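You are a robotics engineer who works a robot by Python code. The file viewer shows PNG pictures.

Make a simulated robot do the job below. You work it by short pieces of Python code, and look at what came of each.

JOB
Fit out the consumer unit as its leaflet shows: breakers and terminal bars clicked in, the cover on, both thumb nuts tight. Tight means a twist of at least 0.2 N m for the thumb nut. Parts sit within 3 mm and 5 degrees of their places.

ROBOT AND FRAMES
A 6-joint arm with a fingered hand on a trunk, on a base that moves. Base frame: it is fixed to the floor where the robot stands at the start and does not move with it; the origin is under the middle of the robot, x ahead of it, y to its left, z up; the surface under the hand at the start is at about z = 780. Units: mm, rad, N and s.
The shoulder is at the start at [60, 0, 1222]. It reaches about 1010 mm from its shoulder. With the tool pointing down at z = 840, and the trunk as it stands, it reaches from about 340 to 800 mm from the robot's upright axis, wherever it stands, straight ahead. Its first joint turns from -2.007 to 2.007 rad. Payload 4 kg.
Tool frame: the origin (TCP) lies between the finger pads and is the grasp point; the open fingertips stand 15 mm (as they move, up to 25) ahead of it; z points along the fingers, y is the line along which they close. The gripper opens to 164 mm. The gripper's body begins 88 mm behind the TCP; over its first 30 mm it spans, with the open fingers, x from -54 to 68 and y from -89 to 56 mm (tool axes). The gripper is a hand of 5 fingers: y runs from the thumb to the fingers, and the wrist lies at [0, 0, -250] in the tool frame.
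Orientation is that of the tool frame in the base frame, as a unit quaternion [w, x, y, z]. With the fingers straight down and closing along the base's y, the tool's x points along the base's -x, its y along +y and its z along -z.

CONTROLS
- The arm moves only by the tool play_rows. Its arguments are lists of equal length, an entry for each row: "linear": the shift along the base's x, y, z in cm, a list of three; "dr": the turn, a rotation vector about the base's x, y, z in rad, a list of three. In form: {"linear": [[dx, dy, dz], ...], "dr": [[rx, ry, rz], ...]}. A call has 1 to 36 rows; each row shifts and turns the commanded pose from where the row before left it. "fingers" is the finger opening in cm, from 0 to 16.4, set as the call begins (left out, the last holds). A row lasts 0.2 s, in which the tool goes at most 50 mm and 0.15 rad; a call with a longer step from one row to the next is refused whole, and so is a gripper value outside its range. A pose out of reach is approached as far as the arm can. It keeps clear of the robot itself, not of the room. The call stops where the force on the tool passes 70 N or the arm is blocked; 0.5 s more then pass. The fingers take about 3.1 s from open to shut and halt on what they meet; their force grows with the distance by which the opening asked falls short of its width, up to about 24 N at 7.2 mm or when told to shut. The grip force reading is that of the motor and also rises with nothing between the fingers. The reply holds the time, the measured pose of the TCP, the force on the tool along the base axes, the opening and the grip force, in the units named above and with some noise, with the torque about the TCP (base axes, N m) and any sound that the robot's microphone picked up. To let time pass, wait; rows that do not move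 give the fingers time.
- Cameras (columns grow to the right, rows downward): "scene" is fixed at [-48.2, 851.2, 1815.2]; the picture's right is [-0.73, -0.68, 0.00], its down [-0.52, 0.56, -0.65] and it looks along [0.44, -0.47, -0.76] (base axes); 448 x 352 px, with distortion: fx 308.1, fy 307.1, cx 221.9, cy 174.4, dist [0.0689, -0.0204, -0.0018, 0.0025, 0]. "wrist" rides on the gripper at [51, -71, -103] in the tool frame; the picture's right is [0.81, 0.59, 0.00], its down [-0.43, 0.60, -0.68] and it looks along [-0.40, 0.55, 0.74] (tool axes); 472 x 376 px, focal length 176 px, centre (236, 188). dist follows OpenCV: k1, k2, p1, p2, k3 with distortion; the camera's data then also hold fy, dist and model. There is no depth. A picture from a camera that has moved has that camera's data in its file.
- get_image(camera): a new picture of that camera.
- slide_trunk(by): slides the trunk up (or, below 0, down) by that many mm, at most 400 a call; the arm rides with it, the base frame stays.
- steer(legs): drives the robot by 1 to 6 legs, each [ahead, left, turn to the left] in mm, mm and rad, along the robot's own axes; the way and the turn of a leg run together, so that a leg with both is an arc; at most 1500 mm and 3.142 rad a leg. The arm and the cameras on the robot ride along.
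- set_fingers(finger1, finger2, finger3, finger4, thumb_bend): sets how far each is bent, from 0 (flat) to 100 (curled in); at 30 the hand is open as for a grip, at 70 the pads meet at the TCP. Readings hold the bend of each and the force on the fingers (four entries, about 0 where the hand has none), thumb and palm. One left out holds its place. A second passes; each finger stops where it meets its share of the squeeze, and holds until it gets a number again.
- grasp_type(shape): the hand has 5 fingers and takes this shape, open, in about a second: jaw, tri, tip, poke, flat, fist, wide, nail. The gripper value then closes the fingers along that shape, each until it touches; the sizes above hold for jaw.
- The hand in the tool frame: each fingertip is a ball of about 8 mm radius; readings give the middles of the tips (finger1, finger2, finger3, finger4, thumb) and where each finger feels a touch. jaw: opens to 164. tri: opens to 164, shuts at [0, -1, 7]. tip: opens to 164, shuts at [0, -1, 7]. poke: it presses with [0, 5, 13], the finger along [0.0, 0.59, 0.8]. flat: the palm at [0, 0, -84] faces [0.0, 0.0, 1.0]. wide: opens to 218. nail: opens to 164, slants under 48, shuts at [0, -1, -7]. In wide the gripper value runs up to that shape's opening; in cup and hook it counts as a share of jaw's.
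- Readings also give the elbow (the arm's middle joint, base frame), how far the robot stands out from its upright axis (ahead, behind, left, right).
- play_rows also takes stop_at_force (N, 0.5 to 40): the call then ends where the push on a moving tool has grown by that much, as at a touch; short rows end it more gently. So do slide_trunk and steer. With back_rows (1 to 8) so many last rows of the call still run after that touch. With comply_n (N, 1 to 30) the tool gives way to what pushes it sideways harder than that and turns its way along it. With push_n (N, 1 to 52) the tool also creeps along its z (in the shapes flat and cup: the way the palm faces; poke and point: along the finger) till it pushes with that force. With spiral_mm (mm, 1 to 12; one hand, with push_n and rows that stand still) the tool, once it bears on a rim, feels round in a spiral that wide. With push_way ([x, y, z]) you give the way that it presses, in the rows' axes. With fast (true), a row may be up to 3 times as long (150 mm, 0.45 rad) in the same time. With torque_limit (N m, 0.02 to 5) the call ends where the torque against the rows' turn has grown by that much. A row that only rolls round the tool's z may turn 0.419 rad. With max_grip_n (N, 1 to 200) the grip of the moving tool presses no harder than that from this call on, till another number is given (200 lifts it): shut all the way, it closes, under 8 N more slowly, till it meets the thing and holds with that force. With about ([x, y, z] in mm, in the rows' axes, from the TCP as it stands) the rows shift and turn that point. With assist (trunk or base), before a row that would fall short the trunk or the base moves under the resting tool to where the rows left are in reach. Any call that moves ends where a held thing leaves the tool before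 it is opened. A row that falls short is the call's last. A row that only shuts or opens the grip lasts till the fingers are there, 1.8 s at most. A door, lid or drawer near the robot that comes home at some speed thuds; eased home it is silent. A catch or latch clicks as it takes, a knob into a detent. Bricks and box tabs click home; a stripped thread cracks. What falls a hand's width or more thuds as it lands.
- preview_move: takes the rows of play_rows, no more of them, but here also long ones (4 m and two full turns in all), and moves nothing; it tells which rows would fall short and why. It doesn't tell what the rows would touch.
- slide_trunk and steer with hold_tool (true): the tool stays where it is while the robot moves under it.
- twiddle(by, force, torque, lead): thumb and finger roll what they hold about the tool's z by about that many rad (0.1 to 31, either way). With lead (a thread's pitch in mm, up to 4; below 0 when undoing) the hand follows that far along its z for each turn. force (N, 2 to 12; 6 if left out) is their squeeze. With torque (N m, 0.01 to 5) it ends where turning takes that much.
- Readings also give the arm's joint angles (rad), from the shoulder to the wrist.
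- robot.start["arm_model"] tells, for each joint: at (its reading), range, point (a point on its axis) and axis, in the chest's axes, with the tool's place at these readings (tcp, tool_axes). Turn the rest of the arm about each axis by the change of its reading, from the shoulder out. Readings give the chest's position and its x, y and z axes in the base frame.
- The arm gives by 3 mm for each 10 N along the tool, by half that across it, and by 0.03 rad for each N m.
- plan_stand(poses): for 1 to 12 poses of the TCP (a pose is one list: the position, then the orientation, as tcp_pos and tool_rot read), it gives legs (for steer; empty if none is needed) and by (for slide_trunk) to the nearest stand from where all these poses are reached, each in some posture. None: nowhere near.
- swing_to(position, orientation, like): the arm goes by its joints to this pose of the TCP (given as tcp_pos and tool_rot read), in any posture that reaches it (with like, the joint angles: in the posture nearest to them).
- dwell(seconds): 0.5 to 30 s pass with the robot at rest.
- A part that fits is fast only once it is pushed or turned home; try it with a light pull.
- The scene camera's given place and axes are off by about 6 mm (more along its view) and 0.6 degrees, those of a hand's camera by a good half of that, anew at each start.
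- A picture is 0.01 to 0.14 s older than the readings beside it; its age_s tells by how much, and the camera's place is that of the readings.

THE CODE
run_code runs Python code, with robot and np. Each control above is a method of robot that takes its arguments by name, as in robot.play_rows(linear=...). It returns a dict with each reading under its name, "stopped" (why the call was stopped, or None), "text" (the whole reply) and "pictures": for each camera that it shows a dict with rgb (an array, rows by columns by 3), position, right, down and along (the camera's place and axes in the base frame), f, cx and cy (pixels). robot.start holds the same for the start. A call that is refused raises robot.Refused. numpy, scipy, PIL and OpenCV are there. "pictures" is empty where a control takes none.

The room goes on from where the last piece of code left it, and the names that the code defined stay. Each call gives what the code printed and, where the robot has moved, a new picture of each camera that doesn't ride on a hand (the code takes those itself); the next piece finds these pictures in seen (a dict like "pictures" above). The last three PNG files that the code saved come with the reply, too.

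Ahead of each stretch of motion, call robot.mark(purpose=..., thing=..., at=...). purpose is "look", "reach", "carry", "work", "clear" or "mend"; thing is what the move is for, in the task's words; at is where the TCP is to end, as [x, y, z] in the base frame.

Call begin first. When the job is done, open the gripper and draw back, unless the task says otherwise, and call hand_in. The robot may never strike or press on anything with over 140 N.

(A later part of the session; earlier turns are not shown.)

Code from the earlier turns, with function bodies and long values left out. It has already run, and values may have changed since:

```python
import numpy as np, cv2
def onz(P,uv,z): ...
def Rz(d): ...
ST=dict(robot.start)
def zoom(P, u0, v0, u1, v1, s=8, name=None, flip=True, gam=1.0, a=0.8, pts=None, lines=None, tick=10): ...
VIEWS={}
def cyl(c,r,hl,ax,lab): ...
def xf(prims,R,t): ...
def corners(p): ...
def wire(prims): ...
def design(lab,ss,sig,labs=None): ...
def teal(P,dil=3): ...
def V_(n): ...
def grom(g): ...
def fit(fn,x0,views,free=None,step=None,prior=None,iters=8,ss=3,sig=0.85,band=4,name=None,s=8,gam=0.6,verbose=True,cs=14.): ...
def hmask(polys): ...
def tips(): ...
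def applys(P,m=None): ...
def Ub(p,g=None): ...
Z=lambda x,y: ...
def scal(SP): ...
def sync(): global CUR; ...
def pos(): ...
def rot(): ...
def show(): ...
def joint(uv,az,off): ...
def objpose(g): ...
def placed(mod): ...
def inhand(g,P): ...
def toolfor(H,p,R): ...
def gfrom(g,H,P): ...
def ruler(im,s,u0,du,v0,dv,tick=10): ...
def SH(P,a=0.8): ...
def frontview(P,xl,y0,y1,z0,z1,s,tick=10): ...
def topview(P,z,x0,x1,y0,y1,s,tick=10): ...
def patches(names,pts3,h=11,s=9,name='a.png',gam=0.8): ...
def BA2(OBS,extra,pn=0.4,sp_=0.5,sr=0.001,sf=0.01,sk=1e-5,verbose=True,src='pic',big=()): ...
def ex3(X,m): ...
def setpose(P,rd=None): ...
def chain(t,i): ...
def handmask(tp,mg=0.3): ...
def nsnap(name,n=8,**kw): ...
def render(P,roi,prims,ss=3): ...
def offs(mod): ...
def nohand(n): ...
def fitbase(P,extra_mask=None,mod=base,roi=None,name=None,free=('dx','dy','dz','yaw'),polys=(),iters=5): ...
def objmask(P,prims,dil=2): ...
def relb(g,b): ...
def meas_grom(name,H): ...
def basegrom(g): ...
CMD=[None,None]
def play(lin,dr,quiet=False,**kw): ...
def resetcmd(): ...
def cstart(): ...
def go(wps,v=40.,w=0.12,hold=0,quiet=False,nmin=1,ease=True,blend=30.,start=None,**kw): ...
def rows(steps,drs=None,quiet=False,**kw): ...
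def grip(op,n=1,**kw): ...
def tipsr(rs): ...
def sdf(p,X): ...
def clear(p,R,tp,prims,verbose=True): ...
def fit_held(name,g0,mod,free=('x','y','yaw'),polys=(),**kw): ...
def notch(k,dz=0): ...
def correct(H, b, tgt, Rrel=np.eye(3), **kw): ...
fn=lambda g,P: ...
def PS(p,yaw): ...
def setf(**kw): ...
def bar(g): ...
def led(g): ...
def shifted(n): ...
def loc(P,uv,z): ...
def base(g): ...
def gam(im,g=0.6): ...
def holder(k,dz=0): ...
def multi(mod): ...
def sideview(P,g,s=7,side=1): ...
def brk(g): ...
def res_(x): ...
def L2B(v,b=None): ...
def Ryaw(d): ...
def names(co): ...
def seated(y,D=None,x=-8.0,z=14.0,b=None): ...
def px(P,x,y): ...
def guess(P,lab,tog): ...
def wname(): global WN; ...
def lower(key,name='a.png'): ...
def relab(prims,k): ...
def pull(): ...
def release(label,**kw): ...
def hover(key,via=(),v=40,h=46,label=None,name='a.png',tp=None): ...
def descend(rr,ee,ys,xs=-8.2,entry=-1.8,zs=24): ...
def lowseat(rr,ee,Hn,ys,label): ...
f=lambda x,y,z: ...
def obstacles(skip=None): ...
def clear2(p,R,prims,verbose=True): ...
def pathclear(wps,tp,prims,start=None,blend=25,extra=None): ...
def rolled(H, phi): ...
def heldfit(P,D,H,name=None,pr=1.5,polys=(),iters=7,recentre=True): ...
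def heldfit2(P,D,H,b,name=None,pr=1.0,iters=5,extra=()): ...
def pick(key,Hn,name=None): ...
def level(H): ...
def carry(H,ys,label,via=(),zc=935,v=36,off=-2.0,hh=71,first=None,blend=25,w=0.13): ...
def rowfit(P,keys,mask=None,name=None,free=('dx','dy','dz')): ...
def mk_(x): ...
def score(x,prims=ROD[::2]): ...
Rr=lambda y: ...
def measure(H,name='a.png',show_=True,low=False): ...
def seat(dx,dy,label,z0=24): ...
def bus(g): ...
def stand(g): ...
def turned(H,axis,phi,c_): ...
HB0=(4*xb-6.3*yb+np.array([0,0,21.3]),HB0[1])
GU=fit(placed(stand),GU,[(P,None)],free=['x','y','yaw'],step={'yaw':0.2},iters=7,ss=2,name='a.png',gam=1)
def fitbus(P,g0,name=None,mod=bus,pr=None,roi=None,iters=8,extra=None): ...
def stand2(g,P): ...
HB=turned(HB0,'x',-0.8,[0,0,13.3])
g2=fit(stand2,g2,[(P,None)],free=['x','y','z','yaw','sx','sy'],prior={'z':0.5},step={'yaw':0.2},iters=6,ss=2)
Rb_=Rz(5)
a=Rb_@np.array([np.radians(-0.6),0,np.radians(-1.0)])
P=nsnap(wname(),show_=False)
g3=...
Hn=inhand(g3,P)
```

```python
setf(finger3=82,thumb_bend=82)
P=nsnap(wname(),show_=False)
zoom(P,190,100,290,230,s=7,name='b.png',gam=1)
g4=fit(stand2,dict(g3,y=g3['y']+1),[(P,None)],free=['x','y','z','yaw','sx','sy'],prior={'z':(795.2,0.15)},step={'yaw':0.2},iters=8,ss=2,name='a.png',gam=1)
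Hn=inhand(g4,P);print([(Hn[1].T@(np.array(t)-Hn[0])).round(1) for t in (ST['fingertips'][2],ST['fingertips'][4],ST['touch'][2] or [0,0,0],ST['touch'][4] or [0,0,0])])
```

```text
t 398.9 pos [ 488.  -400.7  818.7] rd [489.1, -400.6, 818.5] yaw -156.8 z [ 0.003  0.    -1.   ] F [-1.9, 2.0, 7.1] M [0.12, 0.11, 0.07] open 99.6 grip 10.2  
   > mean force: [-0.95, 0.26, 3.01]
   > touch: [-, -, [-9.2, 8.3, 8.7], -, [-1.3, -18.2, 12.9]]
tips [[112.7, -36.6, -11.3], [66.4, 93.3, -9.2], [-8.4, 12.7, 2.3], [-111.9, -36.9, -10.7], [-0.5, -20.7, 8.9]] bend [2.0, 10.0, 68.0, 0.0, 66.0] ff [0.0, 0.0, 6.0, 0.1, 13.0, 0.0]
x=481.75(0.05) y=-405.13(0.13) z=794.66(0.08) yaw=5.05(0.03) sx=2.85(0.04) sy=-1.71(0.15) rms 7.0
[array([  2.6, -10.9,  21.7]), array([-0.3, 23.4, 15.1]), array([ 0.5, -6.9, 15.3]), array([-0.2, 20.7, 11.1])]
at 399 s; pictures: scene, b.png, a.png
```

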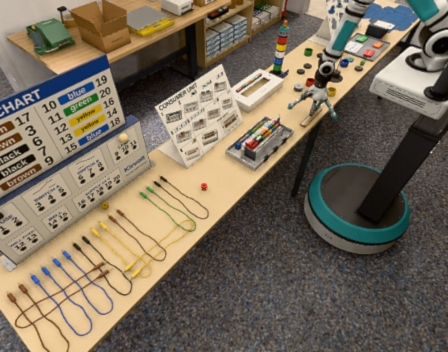

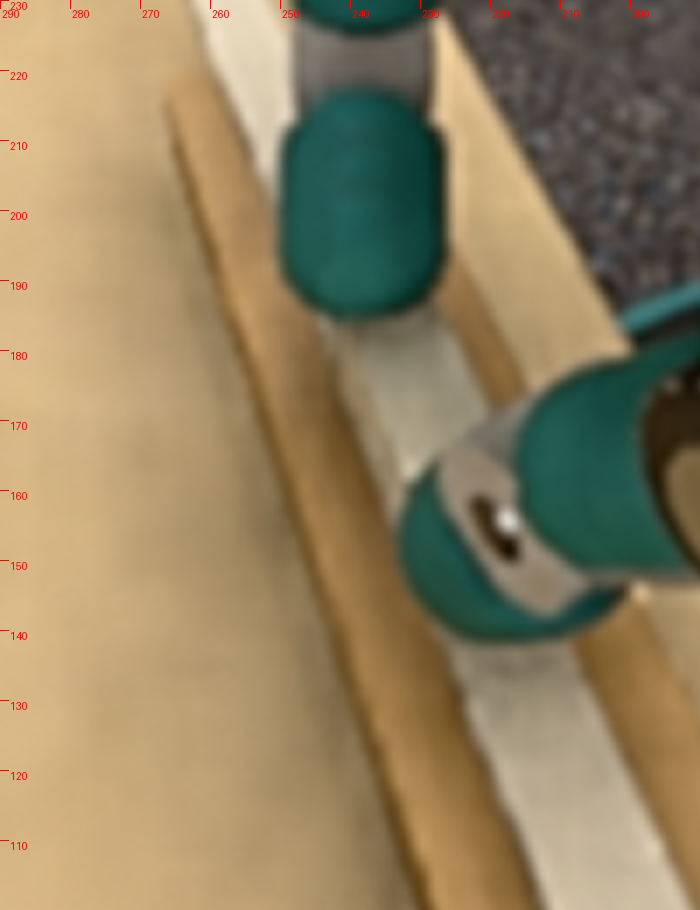

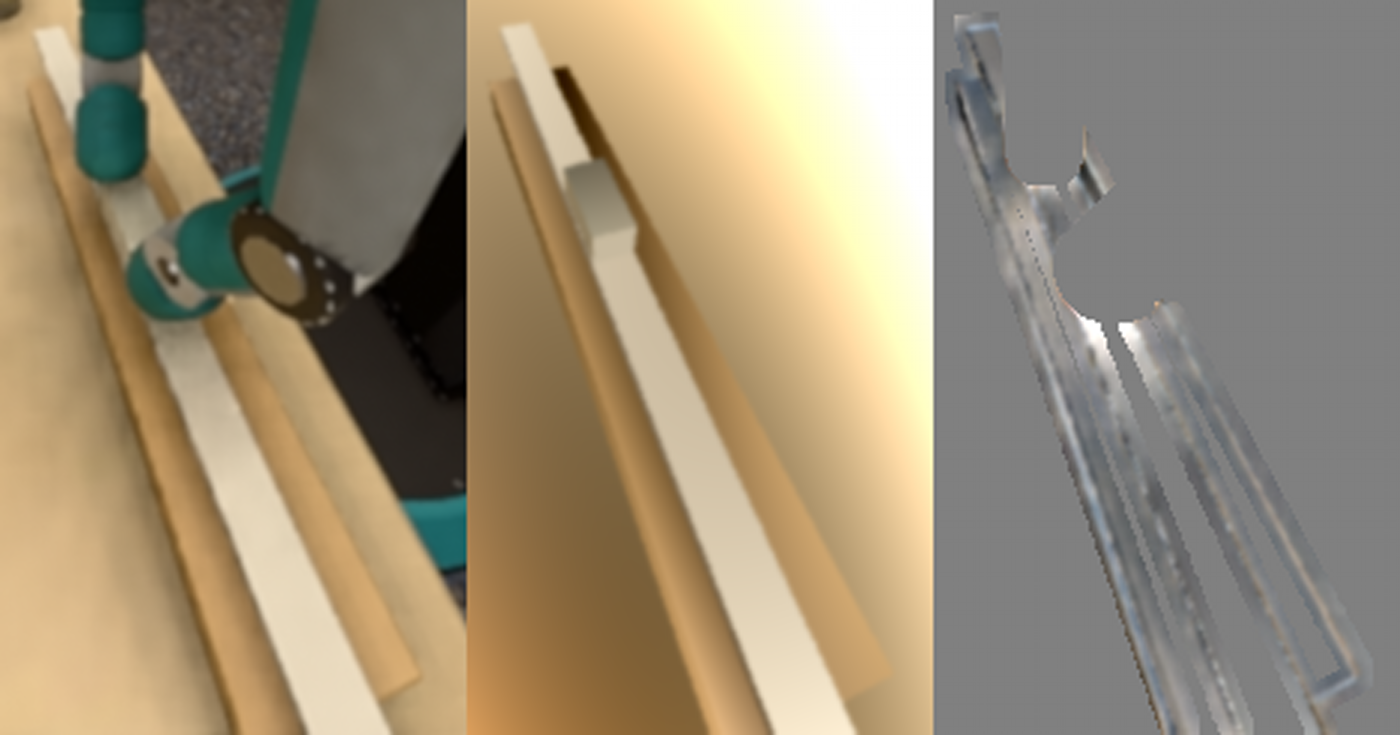

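```python
import inspect
print(ST.keys())
print(ST.get('text'))
n=wname(); P=nsnap(n,True); print(n)
```

```text
dict_keys(['stopped', 'text', 'time_s', 'tcp_pos', 'tool_rot', 'wrist_force', 'mean force', 'moment', 'opening', 'grip_force', 'shape', 'bend', 'finger forces', 'fingertips', 'touch', 'joint angles', 'elbow', 'trunk travel left (down, up)', 'robot x, y, heading', 'stands out', 'chest position', 'chest axes', 'pictures'])
time_s: 398.9
tcp_pos: [489.1, -400.6, 818.5]
tool_rot: [-0.001, 0.98, 0.2, 0.002]
wrist_force: [-1.9, 2.0, 7.1]
mean force: [-0.95, 0.26, 3.01]
moment: [0.12, 0.11, 0.07]
opening: 99.6
grip_force: 10.2
shape: fingers
bend: [2.0, 10.0, 68.0, 0.0, 66.0]
finger forces: [0.0, 0.0, 6.0, 0.1, 13.0, 0.0]
fingertips: [[112.7, -36.6, -11.3], [66.4, 93.3, -9.2], [-8.4, 12.7, 2.3], [-111.9, -36.9, -10.7], [-0.5, -20.7, 8.9]]
touch: [-, -, [-9.2, 8.3, 8.7], -, [-1.3, -18.2, 12.9]]
joint angles: [-0.574, 0.728, 0.0, 2.225, 0.002, 0.183, 1.735]
elbow: [390.6, -462.2, 1458.9]
trunk travel left (down, up): [-750.0, 240.0]
robot x, y, heading: [111.1, -607.1, -0.007]
stands out: [491.0, 310.0, 322.0, 308.0]
chest position: [108.5, -604.9, 1221.4]
chest axes: [[1.0, -0.0034, -0.0007], [0.0034, 1.0, -0.0018], [0.0007, 0.0018, 1.0]]
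W114
at 399 s; pictures: w.png
```

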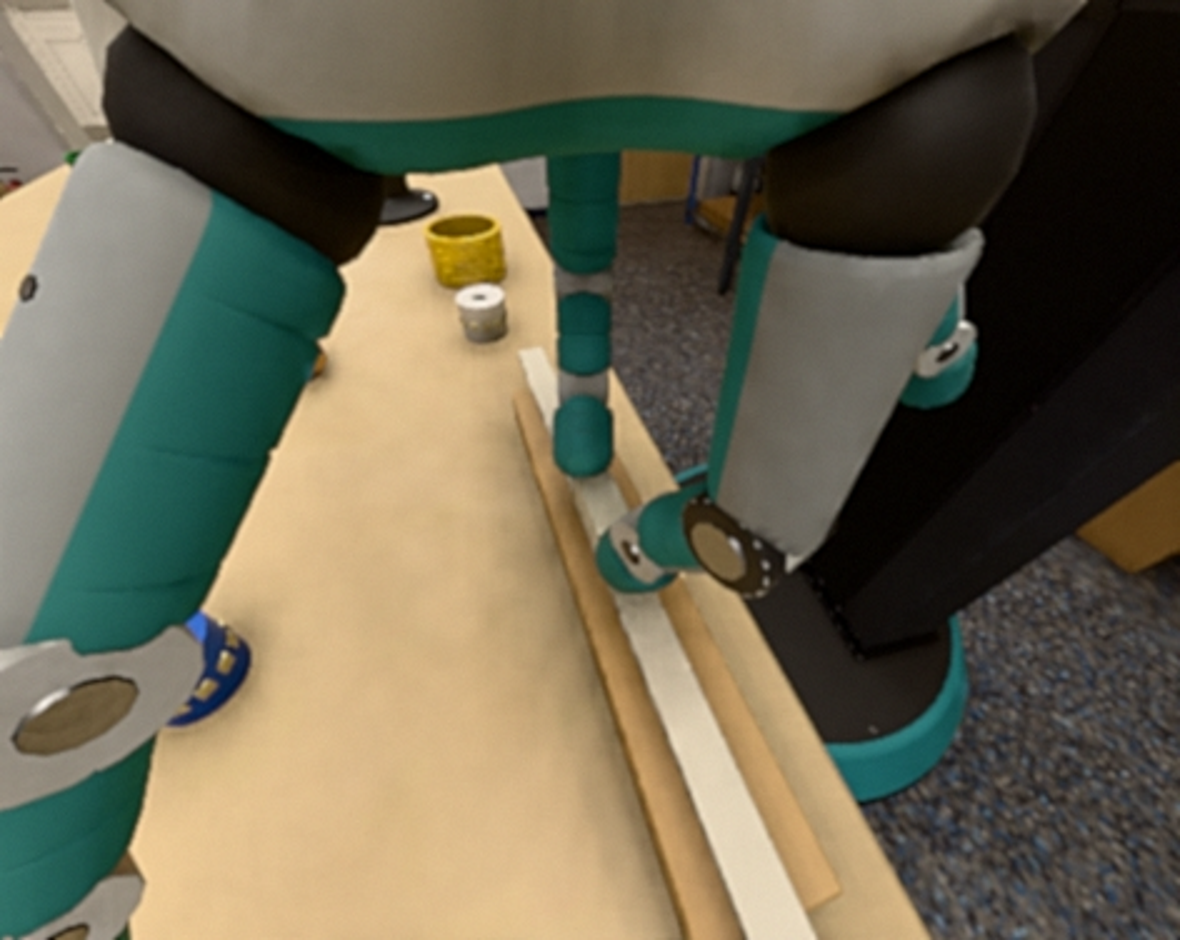

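```python
print('g3',g3,'\ng4',g4,'\nGU',GU)
print(HB0,HB)
print(CMD)
u0,v0=px(P,450,380);u1,v1=px(P,800,680)
print(u0,v0,u1,v1)
zoom(P,min(u0,u1),min(v0,v1),max(u0,u1),max(v0,v1),8,'z.png')
```

```text
g3 {'x': np.float64(480.53862409254344), 'y': np.float64(-404.5125325118641), 'z': np.float64(795.0092058006051), 'yaw': np.float64(4.857585674086623), 'rx': 0, 'ry': 0, 'w': np.float64(12.05414420429355), 'L': np.float64(211.9808783689265), 't': np.float64(4.035503714503639), 'hw': np.float64(11.828423574099329), 'hl': np.float64(25.29433631335115), 'hh': np.float64(11.37017125994218), 'px': 0, 'pw': 3.4, 'pl': np.float64(208.88498835027568), 'pd': np.float64(12.5649192397907), 'si': 3, 'so': np.float64(15.318161155267614), 'sl': np.float64(179.890557299688), 'sh': 14.9, 'sx': np.float64(1.9277253339300644), 'sy': np.float64(-0.37798375274150325)} 
g4 {'x': np.float64(481.7469149030998), 'y': np.float64(-405.131210880718), 'z': np.float64(794.657995404364), 'yaw': np.float64(5.04715877107577), 'rx': 0, 'ry': 0, 'w': np.float64(12.05414420429355), 'L': np.float64(211.9808783689265), 't': np.float64(4.035503714503639), 'hw': np.float64(11.828423574099329), 'hl': np.float64(25.29433631335115), 'hh': np.float64(11.37017125994218), 'px': 0, 'pw': 3.4, 'pl': np.float64(208.88498835027568), 'pd': np.float64(12.5649192397907), 'si': 3, 'so': np.float64(15.318161155267614), 'sl': np.float64(179.890557299688), 'sh': 14.9, 'sx': np.float64(2.8532783390902368), 'sy': np.float64(-1.7060072725462223)} 
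GU {'x': np.float64(477.20259405884076), 'y': np.float64(-390.7281080028788), 'z': 795.3, 'yaw': np.float64(6.117344320544999), 'rx': 0, 'ry': 0, 'w': np.float64(12.05414420429355), 'L': np.float64(211.9808783689265), 't': np.float64(4.035503714503639), 'hw': np.float64(11.828423574099329), 'hl': np.float64(25.29433631335115), 'hh': np.float64(11.37017125994218), 'px': 0, 'pw': 3.4, 'pl': np.float64(208.88498835027568), 'pd': np.float64(12.5649192397907), 'si': 3, 'so': np.float64(15.318161155267614), 'sl': np.float64(179.890557299688), 'sh': 14.9}
(array([-7.2277271,  1.8574209, 21.3      ]), array([[ 0.951057,  0.309017,  0.      ],
       [ 0.309017, -0.951057,  0.      ],
       [ 0.      , -0.      , -1.      ]])) (array([-7.17035025,  1.68081419, 21.29870357]), array([[ 0.951057  ,  0.30898688, -0.00431455],
       [ 0.309017  , -0.95096429,  0.01327883],
       [ 0.        , -0.01396218, -0.99990252]]))
[array([ 487.90370203, -400.90008098,  816.56018315]), array([[ 0.92013786,  0.39157661,  0.00375164],
       [ 0.39158942, -0.92013271, -0.00367853],
       [ 0.00201158,  0.00485386, -0.9999862 ]]), True]
291.7 223.7 151.7 103.7
at 399 s; pictures: z.png
```

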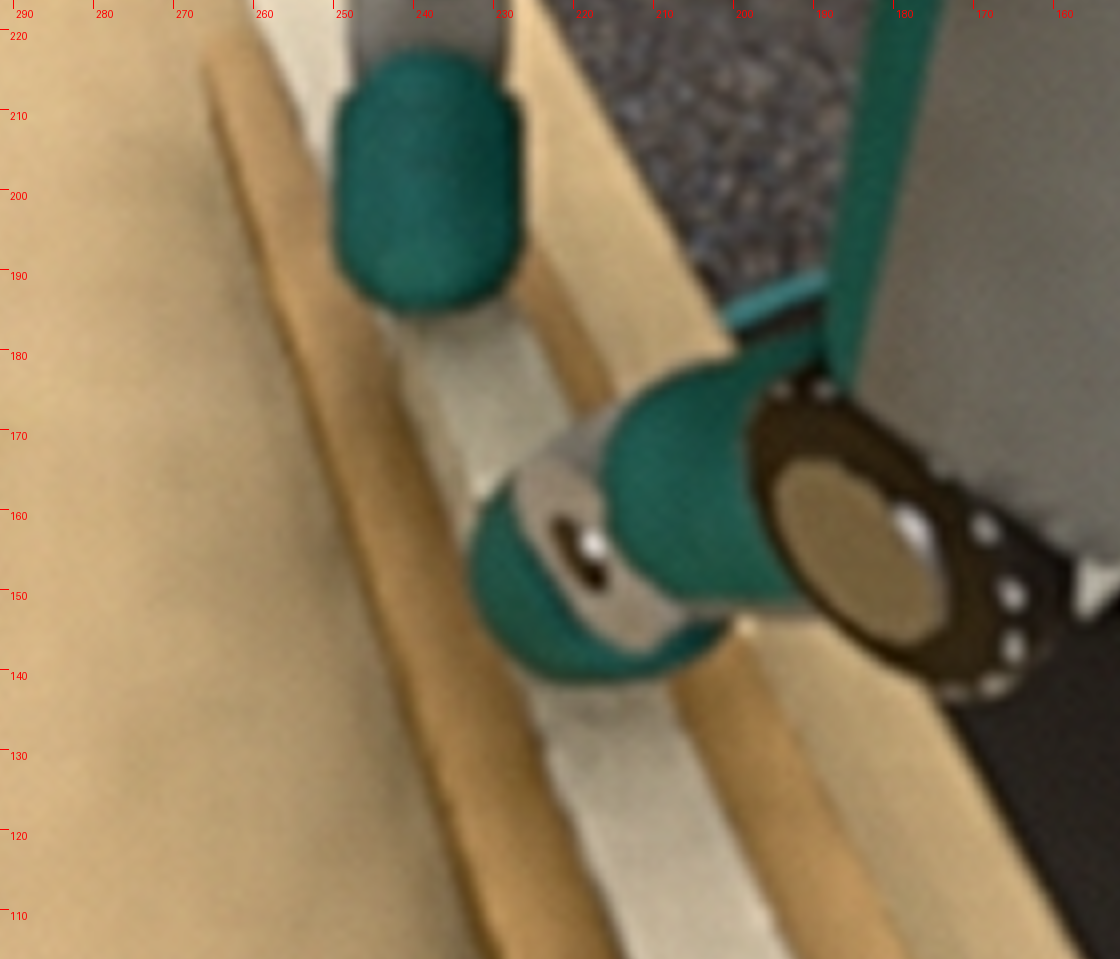

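```python
for k,Pv in VIEWS.items():
    s=Pv.get('st')
    if not s: continue
    ff=s.get('finger forces')
    if max(ff)>0.8 or s['shape'] not in('fingers',):
        T=np.array(s['fingertips']);
        print(k,s['time_s'],s['shape'],'op',s['opening'],'bend',[int(x) for x in s['bend']],'ff',ff[:5],'r,z',[(round(float(np.hypot(t_[0],t_[1])),1),float(t_[2])) for t_ in T[[1,2,4]]],'touch',s['touch'] if max(ff)>0.8 else '', 'z',s['tcp_pos'][2])
```

```text
6.6), (21.9, 9.5)] touch [None, None, [-16.3, 27.1, 6.8], None, [-2.3, -17.0, 8.8]] z 859.6
W53 181.0 fingers op 98.1 bend [6, 0, 58, 9, 65] ff [0.1, 0.0, 5.6, 0.0, 6.8] r,z [(118.2, -11.9), (33.3, 4.8), (24.7, 10.1)] touch [None, None, [-17.4, 23.0, 5.3], None, [-2.3, -19.2, 9.8]] z 844.9
W54 187.5 fingers op 98.1 bend [6, 0, 58, 9, 65] ff [0.0, 0.0, 5.5, 0.0, 5.6] r,z [(118.2, -11.9), (35.0, 4.9), (24.3, 9.8)] touch [None, None, [-16.6, 22.6, 4.7], None, [-2.0, -18.4, 9.7]] z 930.4
W55 190.7 fingers op 98.1 bend [6, 0, 58, 9, 65] ff [0.0, 0.1, 5.7, 0.1, 5.4] r,z [(118.2, -11.9), (35.0, 4.9), (24.3, 9.8)] touch [None, None, [-17.0, 23.4, 4.8], None, [-1.9, -19.4, 9.3]] z 864.5
W56 208.9 fingers op 98.4 bend [6, 0, 57, 9, 65] ff [0.0, 0.0, 7.1, 0.0, 8.5] r,z [(118.2, -11.9), (35.6, 4.5), (23.6, 10.3)] touch [None, None, [-18.4, 23.2, 5.4], None, [-2.4, -19.1, 10.7]] z 856.4
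W61 220.0 fingers op 98.4 bend [6, 0, 58, 9, 65] ff [0.0, 0.0, 6.5, 0.0, 7.5] r,z [(118.2, -11.9), (34.8, 5.6), (25.2, 9.1)] touch [None, None, [-16.4, 22.8, 6.4], None, [-2.6, -19.9, 10.1]] z 845.1
W62 223.4 fingers op 98.4 bend [6, 0, 58, 9, 65] ff [0.0, 0.0, 5.9, 0.0, 6.0] r,z [(118.2, -11.9), (34.8, 5.6), (25.2, 9.1)] touch [None, None, [-16.8, 23.4, 6.6], None, [-2.9, -19.2, 10.1]] z 928.8
W63 226.6 fingers op 98.4 bend [6, 0, 58, 9, 65] ff [0.1, 0.1, 6.1, 0.0, 5.9] r,z [(118.2, -11.9), (34.2, 5.6), (25.2, 9.1)] touch [None, None, [-17.2, 22.4, 5.7], None, [-1.6, -18.3, 9.6]] z 865.7
W64 228.2 fingers op 98.4 bend [6, 0, 57, 9, 65] ff [0.0, 0.0, 6.2, 0.0, 6.5] r,z [(118.2, -11.9), (34.2, 5.6), (25.2, 10.1)] touch [None, None, [-17.1, 22.9, 6.3], None, [-2.2, -19.4, 10.0]] z 858.9
W68 237.1 fingers op 98.3 bend [6, 0, 57, 9, 66] ff [0.0, 0.0, 6.7, 0.0, 7.7] r,z [(118.2, -11.9), (34.0, 6.1), (23.9, 10.4)] touch [None, None, [-15.9, 24.3, 6.3], None, [-1.4, -18.9, 10.7]] z 846.8
W69 240.9 fingers op 98.3 bend [6, 0, 57, 9, 65] ff [0.0, 0.0, 6.7, 0.1, 6.9] r,z [(118.2, -11.9), (34.0, 6.1), (23.9, 10.4)] touch [None, None, [-16.6, 24.5, 6.0], None, [-1.8, -18.0, 9.5]] z 929.2
W70 244.1 fingers op 98.3 bend [6, 0, 57, 9, 65] ff [0.0, 0.1, 6.7, 0.0, 6.7] r,z [(118.2, -11.9), (34.0, 6.1), (23.9, 10.4)] touch [None, None, [-17.3, 24.8, 5.8], None, [-1.5, -18.5, 10.0]] z 866.5
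W73 254.9 fingers op 98.2 bend [6, 0, 57, 9, 65] ff [0.1, 0.0, 6.4, 0.1, 7.2] r,z [(118.2, -11.9), (33.6, 6.6), (24.5, 9.9)] touch [None, None, [-16.6, 23.1, 7.1], None, [-1.8, -19.4, 10.1]] z 844.8
W74 259.2 fingers op 98.2 bend [6, 0, 58, 9, 65] ff [0.0, 0.0, 6.0, 0.1, 6.1] r,z [(118.2, -11.9), (33.3, 6.1), (24.5, 9.9)] touch [None, None, [-16.5, 22.7, 6.2], None, [-1.3, -20.4, 10.2]] z 929.8
W75 262.7 fingers op 98.2 bend [6, 0, 58, 9, 65] ff [0.0, 0.0, 6.2, 0.0, 6.2] r,z [(118.2, -11.9), (33.3, 6.1), (24.5, 9.9)] touch [None, None, [-17.5, 22.8, 6.1], None, [-2.2, -20.3, 10.8]] z 864.3
W76 263.8 fingers op 98.5 bend [6, 0, 57, 9, 65] ff [0.1, 0.0, 6.6, 0.0, 5.7] r,z [(118.2, -11.9), (34.6, 5.6), (24.1, 9.5)] touch [None, None, [-17.6, 22.9, 6.3], None, [-1.7, -18.9, 10.0]] z 864.0
W79 275.0 fingers op 40.4 bend [46, 0, 57, 37, 65] ff [0.0, 0.1, 6.6, 0.1, 9.7] r,z [(118.2, -11.9), (34.2, 6.0), (23.9, 10.0)] touch [None, None, [-16.9, 24.2, 6.5], None, [-2.2, -22.2, 11.8]] z 844.2
W80 278.4 fingers op 40.4 bend [46, 0, 57, 37, 65] ff [0.0, 0.0, 6.5, 0.1, 6.4] r,z [(118.2, -11.9), (34.2, 6.0), (23.9, 10.0)] touch [None, None, [-17.3, 25.2, 6.1], None, [-2.4, -19.5, 9.9]] z 924.6
W81 281.6 fingers op 40.4 bend [46, 0, 57, 37, 65] ff [0.0, 0.1, 6.6, 0.1, 6.4] r,z [(118.2, -11.9), (34.2, 6.0), (23.9, 10.0)] touch [None, None, [-17.6, 24.8, 5.5], None, [-2.2, -18.7, 10.3]] z 867.9
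W84 292.0 fingers op 99.0 bend [2, 0, 58, 37, 65] ff [0.0, 0.0, 6.5, 0.0, 7.3] r,z [(118.2, -11.9), (33.6, 5.8), (25.2, 10.0)] touch [None, None, [-16.8, 22.8, 5.8], None, [-2.5, -19.5, 10.1]] z 844.6
W85 295.0 fingers op 99.0 bend [2, 0, 57, 37, 65] ff [0.0, 0.1, 6.6, 0.1, 6.7] r,z [(118.2, -11.9), (34.6, 5.8), (23.8, 9.6)] touch [None, None, [-16.7, 24.1, 6.1], None, [-1.7, -18.5, 10.2]] z 929.1
W86 298.7 fingers op 99.0 bend [2, 0, 57, 37, 65] ff [0.0, 0.0, 6.8, 0.0, 6.3] r,z [(118.2, -11.9), (35.3, 5.7), (23.8, 9.6)] touch [None, None, [-17.6, 22.6, 6.1], None, [-1.3, -18.8, 9.5]] z 869.2
W90 315.4 fingers op 98.6 bend [2, 58, 0, 0, 64] ff [0.1, 5.3, 0.0, 0.0, 5.9] r,z [(33.6, 6.2), (118.0, -10.6), (25.4, 10.3)] touch [None, [16.2, 22.2, 5.8], None, None, [2.1, -20.1, 9.8]] z 846.8
W91 321.0 fingers op 98.7 bend [2, 58, 0, 0, 64] ff [0.0, 4.5, 0.1, 0.0, 4.6] r,z [(33.6, 6.2), (118.0, -10.6), (25.4, 10.3)] touch [None, [17.3, 22.7, 5.8], None, None, [2.1, -20.2, 9.3]] z 941.0
W92 324.6 fingers op 98.7 bend [2, 58, 0, 0, 64] ff [0.0, 4.6, 0.0, 0.1, 4.7] r,z [(33.6, 6.2), (118.0, -10.6), (25.4, 10.3)] touch [None, [17.1, 21.7, 6.0], None, None, [2.0, -20.2, 10.7]] z 869.0
W95 339.7 fingers op 99.2 bend [2, 58, 0, 0, 65] ff [0.0, 6.3, 0.0, 0.0, 7.0] r,z [(33.8, 6.5), (118.0, -10.6), (24.3, 10.3)] touch [None, [16.9, 23.9, 6.0], None, None, [2.0, -19.0, 9.6]] z 846.6
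W96 346.0 fingers op 99.3 bend [2, 58, 0, 0, 65] ff [0.0, 6.4, 0.0, 0.1, 6.3] r,z [(33.6, 6.4), (118.0, -10.6), (25.4, 10.0)] touch [None, [17.2, 22.3, 5.1], None, None, [1.1, -18.9, 10.6]] z 933.6
W97 349.6 fingers op 99.3 bend [2, 58, 0, 0, 65] ff [0.0, 6.4, 0.0, 0.1, 6.4] r,z [(33.4, 5.0), (118.0, -10.6), (25.4, 10.0)] touch [None, [16.5, 22.7, 6.1], None, None, [1.7, -19.2, 9.8]] z 870.0
W98 351.1 fingers op 99.3 bend [2, 58, 0, 0, 65] ff [0.2, 6.8, 0.1, 0.0, 6.3] r,z [(34.6, 5.0), (118.0, -10.6), (23.8, 10.2)] touch [None, [17.9, 23.6, 6.6], None, None, [1.9, -18.8, 10.0]] z 866.1
W101 365.2 fingers op 99.1 bend [2, 36, 57, 0, 65] ff [0.0, 0.0, 6.6, 0.0, 7.3] r,z [(77.5, 7.4), (35.7, 6.0), (23.0, 10.4)] touch [None, None, [-17.0, 24.3, 5.5], None, [-2.3, -18.0, 10.2]] z 844.4
W102 371.4 fingers op 99.1 bend [2, 36, 57, 0, 66] ff [0.0, 0.1, 6.4, 0.0, 6.4] r,z [(77.5, 7.4), (34.9, 6.4), (23.0, 10.4)] touch [None, None, [-17.9, 24.7, 6.3], None, [-1.7, -18.0, 10.9]] z 928.4
W103 373.1 fingers op 99.1 bend [2, 36, 57, 0, 66] ff [0.0, 0.0, 6.4, 0.1, 6.5] r,z [(77.5, 7.4), (34.9, 6.4), (23.0, 10.4)] touch [None, None, [-18.0, 24.1, 5.8], None, [-2.7, -17.7, 10.0]] z 905.3
W104 375.7 fingers op 99.1 bend [2, 36, 57, 0, 66] ff [0.1, 0.0, 6.4, 0.0, 6.7] r,z [(77.5, 7.4), (35.4, 5.6), (23.0, 10.4)] touch [None, None, [-17.5, 23.1, 5.8], None, [-2.3, -17.7, 10.7]] z 868.2
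W106 385.7 fingers op 97.8 bend [2, 10, 55, 0, 59] ff [0.0, 0.0, 1.1, 0.0, 0.1] r,z [(114.5, -9.2), (39.7, 6.2), (30.7, 5.5)] touch [None, None, [-19.7, 34.2, 15.5], None, None] z 818.6
W107 387.0 fingers op 101.7 bend [2, 10, 60, 0, 67] ff [0.0, 0.0, 2.5, 0.1, 2.6] r,z [(114.5, -9.2), (30.3, 3.4), (3.9, -0.4)] touch [None, None, [-14.9, 18.1, 5.9], None, [-4.8, -2.8, 8.1]] z 818.7
W109 390.4 fingers op 98.2 bend [2, 10, 56, 0, 59] ff [0.1, 0.0, 0.0, 0.1, 3.1] r,z [(114.5, -9.2), (36.7, 6.2), (29.7, 6.9)] touch [None, None, None, None, [1.2, -31.5, 15.9]] z 816.2
W110 393.2 fingers op 101.0 bend [2, 10, 59, 0, 68] ff [0.1, 0.0, 6.2, 0.0, 4.7] r,z [(114.5, -9.2), (32.3, 6.2), (6.3, 3.9)] touch [None, None, [-16.9, 23.8, 13.1], None, [-1.6, -1.6, 5.5]] z 816.2
W111 394.5 fingers op 98.3 bend [2, 10, 57, 0, 62] ff [0.0, 0.1, 4.6, 0.0, 0.1] r,z [(114.5, -9.2), (35.1, 6.7), (20.5, 3.6)] touch [None, None, [-17.5, 28.8, 16.4], None, None] z 817.1
W112 397.5 fingers op 98.3 bend [2, 10, 62, 0, 61] ff [0.0, 0.0, 2.8, 0.0, 0.1] r,z [(114.5, -9.2), (23.5, 6.2), (25.2, 5.7)] touch [None, None, [-12.6, 18.0, 15.1], None, None] z 817.5
W113 398.9 fingers op 99.6 bend [2, 10, 68, 0, 66] ff [0.0, 0.0, 6.0, 0.1, 13.0] r,z [(114.5, -9.2), (15.2, 2.3), (20.7, 8.9)] touch [None, None, [-9.2, 8.3, 8.7], None, [-1.3, -18.2, 12.9]] z 818.5
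W114 398.9 fingers op 99.6 bend [2, 10, 68, 0, 66] ff [0.0, 0.0, 6.0, 0.1, 13.0] r,z [(114.5, -9.2), (15.2, 2.3), (20.7, 8.9)] touch [None, None, [-9.2, 8.3, 8.7], None, [-1.3, -18.2, 12.9]] z 818.5
at 399 s; pictures: none, as the robot has not moved
```

```python
for k,Pv in list(VIEWS.items())[:52]:
    s=Pv.get('st')
    if not s: continue
    ff=s.get('finger forces')
    T=np.array(s['fingertips']);
    print(k,s['time_s'],s['shape'],'op',s['opening'],[int(x) for x in s['bend']],ff[:5],[(round(float(np.hypot(t_[0],t_[1])),1),float(t_[2])) for t_ in T[[1,2,4]]],[t_ for t_ in s['touch'] if t_] if max(ff)>0.8 else '')
```

```text
W5 13.8 tip op 41.9 [0, 61, 61, 0, 59] [0.1, 0.0, 0.0, 0.0, 0.1] [(26.0, 6.3), (26.2, 5.5), (30.0, 6.4)] 
W6 16.6 tip op 32.2 [0, 62, 62, 0, 62] [0.0, 0.0, 0.0, 0.1, 0.1] [(24.2, 7.1), (23.7, 7.2), (23.7, 5.6)] 
W7 18.7 tip op 32.2 [0, 62, 62, 0, 62] [0.0, 0.1, 0.1, 0.1, 0.0] [(24.2, 7.1), (23.7, 7.2), (23.7, 5.6)] 
W8 22.2 tip op 32.2 [0, 62, 62, 0, 62] [0.0, 0.0, 0.0, 0.0, 0.0] [(24.2, 7.1), (23.7, 7.2), (23.7, 5.6)] 
W9 23.9 tip op 15.9 [17, 68, 68, 16, 65] [0.0, 6.6, 6.5, 0.0, 12.1] [(14.2, 5.5), (13.2, 6.1), (15.9, 6.4)] [[6.9, 5.2, 6.1], [-6.6, 6.6, 5.7], [-0.2, -9.7, 6.3]]
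W10 26.9 tip op 15.8 [19, 68, 68, 27, 65] [0.0, 7.1, 7.1, 0.1, 13.5] [(14.2, 5.5), (13.2, 6.1), (15.9, 6.4)] [[6.4, 4.8, 5.8], [-7.2, 4.5, 5.7], [0.1, -10.4, 6.2]]
W11 29.1 tip op 16.4 [18, 68, 68, 27, 65] [0.0, 7.7, 8.0, 0.0, 15.2] [(14.2, 5.5), (13.2, 6.1), (15.9, 6.4)] [[7.2, 5.6, 5.2], [-6.6, 5.0, 5.7], [0.2, -10.4, 6.0]]
W12 29.7 tip op 16.3 [18, 68, 68, 27, 65] [0.1, 7.1, 7.9, 0.0, 14.6] [(14.2, 5.5), (13.2, 6.1), (15.9, 6.4)] [[6.2, 5.0, 6.4], [-7.0, 5.7, 5.5], [0.4, -11.0, 5.9]]
W13 50.0 tip op 16.5 [18, 68, 68, 27, 65] [0.1, 14.5, 11.3, 0.1, 26.9] [(12.4, 6.1), (13.2, 5.9), (15.0, 5.3)] [[7.8, 5.1, 6.0], [-8.7, 5.4, 6.7], [-0.3, -10.8, 4.9]]
W14 55.2 tip op 31.7 [8, 62, 62, 0, 62] [0.1, 0.0, 0.0, 0.1, 0.0] [(23.7, 6.8), (23.0, 6.5), (23.8, 7.2)] 
W15 57.2 tip op 31.7 [8, 62, 62, 0, 62] [0.0, 0.0, 0.1, 0.0, 0.0] [(23.7, 6.8), (23.0, 6.5), (23.8, 7.2)] 
W16 58.7 tip op 14.4 [14, 67, 67, 13, 67] [0.0, 11.4, 9.7, 0.1, 19.7] [(15.6, 6.1), (15.3, 5.3), (13.0, 6.2)] [[7.0, 8.0, 6.5], [-8.4, 7.5, 5.9], [-0.2, -7.6, 5.8]]
W17 61.9 tip op 14.4 [17, 67, 67, 27, 67] [0.0, 11.6, 9.5, 0.0, 20.6] [(15.6, 5.7), (14.4, 6.6), (13.0, 6.2)] [[6.8, 8.3, 7.6], [-8.3, 6.5, 5.6], [0.7, -8.7, 6.0]]
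W18 62.6 tip op 14.4 [17, 67, 67, 27, 67] [0.0, 11.6, 9.7, 0.0, 20.8] [(15.6, 5.7), (15.1, 6.8), (13.0, 6.2)] [[6.6, 7.9, 6.6], [-8.0, 6.7, 6.5], [-0.1, -8.4, 6.6]]
W19 64.3 tip op 14.6 [17, 67, 67, 27, 67] [0.0, 12.4, 9.9, 0.1, 21.8] [(15.6, 5.7), (14.8, 6.5), (13.0, 6.2)] [[6.9, 8.2, 6.1], [-9.2, 6.8, 6.4], [0.4, -9.2, 5.8]]
W20 70.0 tip op 15.2 [17, 67, 67, 27, 67] [0.0, 10.5, 11.0, 0.0, 22.0] [(15.2, 6.1), (14.5, 5.4), (13.5, 6.0)] [[5.9, 7.6, 6.8], [-7.9, 7.5, 5.2], [-0.7, -8.8, 6.4]]
W21 75.7 tip op 29.9 [0, 63, 63, 0, 62] [0.0, 0.1, 0.1, 0.1, 0.0] [(22.7, 6.2), (22.4, 6.2), (23.7, 5.9)] 
W22 78.4 tip op 29.9 [0, 63, 63, 0, 62] [0.1, 0.0, 0.1, 0.0, 0.1] [(22.7, 6.2), (22.4, 6.2), (23.7, 5.9)] 
W23 79.9 tip op 29.9 [0, 63, 63, 0, 62] [0.0, 0.1, 0.0, 0.0, 0.0] [(22.7, 6.2), (22.4, 6.2), (23.7, 5.9)] 
W24 84.3 fingers op 98.9 [0, 63, 63, 51, 62] [0.1, 0.1, 0.0, 0.0, 0.1] [(22.7, 6.2), (22.4, 6.2), (23.7, 5.9)] 
W25 85.5 fingers op 101.7 [0, 65, 65, 52, 70] [0.0, 6.4, 5.5, 0.0, 12.0] [(18.0, 7.7), (18.3, 7.6), (11.0, 9.6)] [[7.1, 10.2, 9.7], [-7.9, 10.0, 9.0], [0.3, -5.5, 9.1]]
W26 91.9 fingers op 101.3 [0, 65, 65, 52, 70] [0.1, 5.2, 5.5, 0.0, 10.2] [(18.0, 7.7), (18.3, 7.6), (11.0, 9.6)] [[6.3, 11.1, 9.3], [-8.0, 10.9, 8.6], [0.1, -5.0, 8.9]]
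W27 95.9 fingers op 101.3 [0, 65, 65, 52, 70] [0.0, 5.7, 6.2, 0.0, 10.7] [(18.0, 7.7), (18.3, 7.6), (11.0, 9.6)] [[7.4, 10.6, 9.4], [-8.4, 10.1, 8.6], [0.4, -4.7, 9.0]]
W28 102.1 tip op 30.6 [0, 62, 62, 0, 62] [0.0, 0.0, 0.0, 0.0, 0.0] [(23.7, 6.9), (24.5, 6.7), (24.1, 7.3)] 
W29 104.5 tip op 30.6 [0, 62, 62, 0, 62] [0.0, 0.1, 0.0, 0.0, 0.0] [(23.7, 6.9), (24.5, 6.7), (24.1, 7.3)] 
W30 106.0 tip op 11.6 [15, 68, 68, 13, 67] [0.0, 7.2, 7.0, 0.1, 12.8] [(13.8, 6.9), (13.4, 7.0), (14.4, 5.1)] [[5.6, 5.6, 6.6], [-6.9, 6.0, 6.9], [0.7, -9.0, 5.8]]
W31 111.5 fingers op 96.8 [10, 68, 68, 8, 67] [0.1, 7.4, 7.1, 0.1, 12.7] [(13.3, 6.2), (13.4, 7.0), (14.4, 5.1)] [[5.8, 6.5, 7.9], [-6.3, 6.0, 6.7], [0.4, -9.1, 5.6]]
W32 113.9 fingers op 96.8 [10, 68, 68, 8, 67] [0.0, 7.2, 7.1, 0.0, 14.1] [(12.7, 7.6), (11.8, 7.0), (14.4, 5.1)] [[5.6, 5.6, 5.7], [-5.8, 5.7, 5.7], [0.7, -9.6, 5.6]]
W33 115.3 fingers op 96.8 [10, 68, 68, 8, 67] [0.0, 8.5, 8.0, 0.0, 17.6] [(12.3, 5.6), (11.8, 7.0), (14.4, 5.1)] [[6.7, 6.6, 5.8], [-5.8, 5.7, 6.2], [-0.5, -8.6, 5.9]]
W34 117.0 fingers op 96.8 [10, 68, 68, 8, 67] [0.0, 7.9, 7.5, 0.0, 14.4] [(14.2, 7.3), (12.8, 6.2), (14.4, 5.1)] [[5.3, 6.1, 7.0], [-5.8, 6.0, 6.3], [0.4, -9.0, 5.6]]
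W35 127.0 fingers op 77.6 [24, 62, 62, 0, 62] [0.0, 0.0, 0.1, 0.0, 0.1] [(24.1, 5.7), (24.2, 6.9), (24.1, 6.8)] 
W36 130.1 fingers op 74.3 [26, 62, 62, 0, 62] [0.0, 0.0, 0.1, 0.1, 0.1] [(24.1, 5.7), (24.2, 6.9), (24.1, 6.8)] 
W37 131.4 fingers op 76.5 [26, 65, 65, 0, 70] [0.0, 2.9, 3.4, 0.0, 7.4] [(18.1, 7.8), (17.8, 7.2), (10.8, 7.2)] [[10.1, 7.4, 7.7], [-9.3, 8.1, 6.7], [-0.6, -6.4, 7.9]]
W38 132.2 fingers op 76.7 [26, 65, 64, 0, 70] [0.0, 6.5, 6.3, 0.1, 13.6] [(18.2, 8.4), (18.7, 7.5), (9.3, 6.8)] [[7.8, 9.8, 7.5], [-8.7, 10.0, 7.8], [0.3, -4.6, 7.8]]
W39 137.4 fingers op 76.7 [26, 65, 64, 0, 70] [0.0, 6.1, 5.9, 0.0, 12.0] [(18.2, 8.4), (18.7, 7.5), (9.3, 6.8)] [[9.4, 9.4, 7.4], [-8.7, 10.4, 8.3], [0.6, -3.3, 8.2]]
W40 140.9 fingers op 77.2 [26, 65, 65, 0, 70] [4.0, 6.0, 6.1, 0.0, 15.9] [(19.3, 6.4), (17.6, 7.8), (9.3, 6.8)] [[97.7, -29.4, 9.8], [9.4, 10.1, 6.1], [-8.8, 9.8, 8.1], [0.2, -4.4, 7.8]]
W41 152.0 fingers op 97.0 [6, 0, 55, 9, 56] [0.1, 0.1, 0.0, 0.1, 0.0] [(118.2, -11.9), (38.5, 6.6), (36.1, 7.4)] 
W42 154.4 fingers op 97.0 [6, 0, 55, 9, 56] [0.0, 0.0, 0.0, 0.1, 0.0] [(118.2, -11.9), (38.5, 6.6), (36.1, 7.4)] 
W43 154.4 fingers op 97.0 [6, 0, 55, 9, 56] [0.0, 0.0, 0.0, 0.1, 0.0] [(118.2, -11.9), (38.5, 6.6), (36.1, 7.4)] 
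W44 155.7 fingers op 98.0 [6, 0, 57, 9, 65] [0.0, 0.0, 6.5, 0.0, 7.7] [(118.2, -11.9), (34.8, 6.9), (23.8, 9.8)] [[-17.3, 23.9, 6.6], [-2.6, -18.8, 9.7]]
W45 157.0 fingers op 98.0 [6, 0, 57, 9, 65] [0.0, 0.0, 6.4, 0.0, 6.3] [(118.2, -11.9), (34.8, 6.9), (23.8, 9.8)] [[-17.6, 23.9, 7.4], [-1.9, -17.9, 10.1]]
W46 162.9 fingers op 98.4 [6, 0, 57, 9, 65] [0.1, 0.0, 6.3, 0.1, 6.2] [(118.2, -11.9), (34.8, 6.9), (23.8, 9.8)] [[-16.6, 23.8, 6.9], [-1.7, -18.2, 9.9]]
W47 165.2 fingers op 98.4 [6, 0, 57, 9, 65] [0.1, 0.1, 6.2, 0.1, 6.3] [(118.2, -11.9), (34.8, 6.9), (23.8, 9.8)] [[-17.3, 24.2, 6.8], [-2.8, -18.0, 9.8]]
W48 166.7 fingers op 98.3 [6, 0, 57, 9, 65] [0.0, 0.0, 6.5, 0.0, 7.1] [(118.2, -11.9), (34.3, 6.3), (23.8, 9.8)] [[-16.6, 23.8, 7.5], [-1.8, -17.4, 9.9]]
W49 169.0 fingers op 98.5 [6, 0, 57, 9, 65] [0.0, 0.1, 7.6, 0.0, 6.6] [(118.2, -11.9), (35.7, 6.4), (21.9, 9.5)] [[-17.5, 25.2, 7.2], [-2.1, -16.6, 9.4]]
W50 170.4 fingers op 98.5 [6, 0, 56, 9, 66] [0.0, 0.1, 6.0, 0.0, 4.5] [(118.2, -11.9), (36.3, 6.6), (21.9, 9.5)] [[-16.3, 27.1, 6.8], [-2.3, -17.0, 8.8]]
W51 178.2 fingers op 97.1 [6, 0, 53, 9, 56] [0.0, 0.0, 0.1, 0.1, 0.0] [(118.2, -11.9), (43.1, 5.8), (37.1, 5.9)]
at 399 s; pictures: none, as the robot has not moved
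```

```python
for k in ['W105','W106','W107','W108','W109','W110','W111','W112','W113','W114']:
    Pv=VIEWS[k];s=Pv['st']
    print(k,'pt',Pv['pt'].round(1),'zaxis',Pv['Rt'][:,2].round(3),'F',s['wrist_force'])
    for i in (2,4):
        tw=Pv['pt']+Pv['Rt']@np.array(s['fingertips'][i]);tc=s['touch'][i]
        print('   ',i,'tip',tw.round(1),'ff',s['finger forces'][i],'touch',None if not tc else (Pv['pt']+Pv['Rt']@np.array(tc)).round(1))
P=V_('W114')
for y0 in (-404,-400,-396):
    g=fit(stand2,dict(g4,y=y0),[(P,None)],free=['x','y','z','yaw','rx','ry','sx','sy'],prior={'z':0.5,'rx':0.5,'ry':0.3},step={'yaw':0.2,'rx':0.3,'ry':2},iters=8,ss=2,name='f.png',gam=1)
```

```text
W105 pt [ 481.  -388.1  855.4] zaxis [-0.004  0.046 -0.999] F [-1.2, 0.0, -0.1]
Traceback (most recent call last):
  File "code189", line 6, in <module>
    tw=Pv['pt']+Pv['Rt']@np.array(s['fingertips'][i]);tc=s['touch'][i]
                                                         ~^^^^^^^^^
KeyError: 'touch'
at 399 s; pictures: none, as the robot has not moved
```

```python
for k in ['W106','W107','W108','W109','W110','W111','W112','W113','W114']:
    Pv=VIEWS[k];s=Pv['st']
    print(k,'pt',Pv['pt'].round(1),'zaxis',Pv['Rt'][:,2].round(3),'F',s['wrist_force'])
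    for i in (2,4):
        tw=Pv['pt']+Pv['Rt']@np.array(s['fingertips'][i]);tc=s.get('touch',[None]*5)[i]
        print('   ',i,'tip',tw.round(1),'ff',s['finger forces'][i],'touch',None if not tc else (Pv['pt']+Pv['Rt']@np.array(tc)).round(1))
P=V_('W114')
for y0 in (-404,-398):
    g=fit(stand2,dict(g4,y=y0),[(P,None)],free=['x','y','z','yaw','rx','ry','sx','sy'],prior={'z':0.5,'rx':0.5,'ry':0.3},step={'yaw':0.2,'rx':0.3,'ry':2},iters=8,ss=2,name='f.png',gam=1)
```

```text
W106 pt [ 484.1 -386.   818.9] zaxis [-0.006  0.052 -0.999] F [-0.2, 0.0, 0.3]
    2 tip [ 475.7 -424.4  810.8] ff 1.1 touch [ 480.  -424.4  801.4]
    4 tip [ 471.3 -357.9  814.9] ff 0.1 touch None
W107 pt [ 484.1 -385.8  819. ] zaxis [-0.006  0.052 -0.999] F [-0.2, -0.1, 0.4]
    2 tip [ 479.2 -415.5  814. ] ff 2.5 touch [ 477.9 -408.1  811.9]
    4 tip [ 482.1 -382.5  819.6] ff 2.6 touch [ 478.5 -384.8  811. ]
W108 pt [ 484.2 -386.   818.7] zaxis [-0.006  0.052 -0.999] F [0.5, -0.1, 0.1]
    2 tip [ 477.1 -421.5  810.8] ff 0.0 touch None
    4 tip [ 473.1 -360.4  814.5] ff 0.0 touch None
W109 pt [ 485.  -390.7  816.6] zaxis [ 0.006 -0.009 -1.   ] F [-0.6, -1.1, 3.4]
    2 tip [ 478.4 -426.8  810.6] ff 0.0 touch None
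    4 tip [ 472.4 -363.9  809.4] ff 3.1 touch [ 473.4 -361.6  800.3]
W110 pt [ 484.5 -390.9  815.8] zaxis [ 0.     0.005 -1.   ] F [-2.5, 1.7, 3.7]
    2 tip [ 478.4 -422.6  809.4] ff 6.2 touch [ 478.8 -419.5  802.5]
    4 tip [ 481.8 -385.2  811.9] ff 4.7 touch [ 482.4 -390.1  810.3]
W111 pt [ 483.6 -392.1  817. ] zaxis [-0.003  0.004 -1.   ] F [-0.5, -1.5, 5.2]
    2 tip [ 477.3 -426.6  810.1] ff 4.6 touch [ 479.3 -425.5  800.4]
    4 tip [ 475.7 -373.2  813.5] ff 0.1 touch None
W112 pt [ 487.5 -401.1  816.7] zaxis [ 0.004 -0.004 -1.   ] F [0.6, -1.6, 2.4]
    2 tip [ 480.4 -423.6  810.6] ff 2.8 touch [ 483.  -422.7  801.7]
    4 tip [ 477.8 -377.9  810.9] ff 0.1 touch None
W113 pt [ 488.  -400.7  818.7] zaxis [ 0.003  0.    -1.   ] F [-1.9, 2.0, 7.1]
    2 tip [ 485.3 -415.7  816.4] ff 6.0 touch [ 482.8 -412.   810. ]
    4 tip [ 479.4 -381.9  809.8] ff 13.0 touch [ 479.7 -384.5  805.8]
W114 pt [ 488.  -400.7  818.7] zaxis [ 0.003  0.    -1.   ] F [-1.9, 2.0, 7.1]
    2 tip [ 485.3 -415.7  816.4] ff 6.0 touch [ 482.8 -412.   810. ]
    4 tip [ 479.4 -381.9  809.8] ff 13.0 touch [ 479.7 -384.5  805.8]
x=481.84(0.05) y=-404.46(0.12) z=793.66(0.08) yaw=5.24(0.04) rx=0.34(0.08) ry=-0.19(0.24) sx=2.79(0.04) sy=-1.60(0.15) rms 6.9
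x=481.83(0.04) y=-399.79(0.13) z=794.18(0.09) yaw=5.41(0.03) rx=0.38(0.08) ry=-0.23(0.23) sx=2.82(0.04) sy=-0.71(0.18) rms 7.0
at 399 s; pictures: f.png
```

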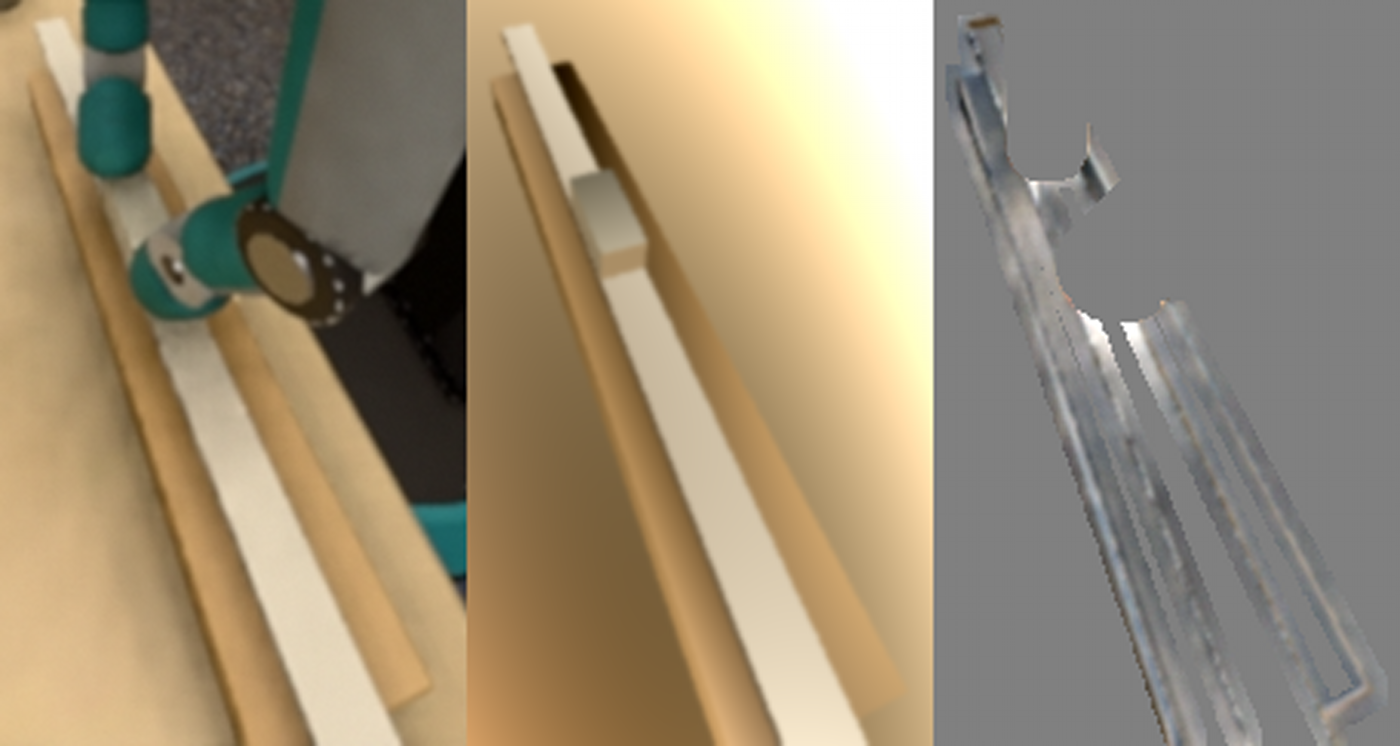

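```python
robot.mark(purpose='mend',thing='busbar handle',at=[488,-398,817])
r=rows([[0,0,0.5]]+[[0,0,0]]*7,fingers=3.7,max_grip_n=10);tips()
pc,Rc_=sync();print(CMD[0])
n=wname();P=nsnap(n);print(n)
```

```text
t 401.2 pos [ 487.7 -400.4  817.5] rd [487.8, -399.8, 817.4] yaw -157.0 z [ 0.004 -0.003 -1.   ] F [0.3, -0.2, -0.3] M [-0.01, -0.01, 0.03] open 27.1 grip 3.0  
   > mean force: [-0.67, 0.9, 1.66]
   > touch: [-, -, [-10.8, 14.2, 6.8], -, [-1.7, -8.3, 7.2]]
tips [[110.4, -35.8, -9.6], [18.0, 24.4, 5.5], [-12.5, 20.2, 6.3], [-110.1, -35.9, -9.2], [-0.8, -13.8, 7.1]] bend [3.0, 59.0, 62.0, 8.0, 67.0] ff [0.0, 0.0, 3.6, 0.0, 3.9, 0.0]
[ 487.83350304 -400.72973225  817.2005162 ]
W115
at 401 s; pictures: scene, w.png
```

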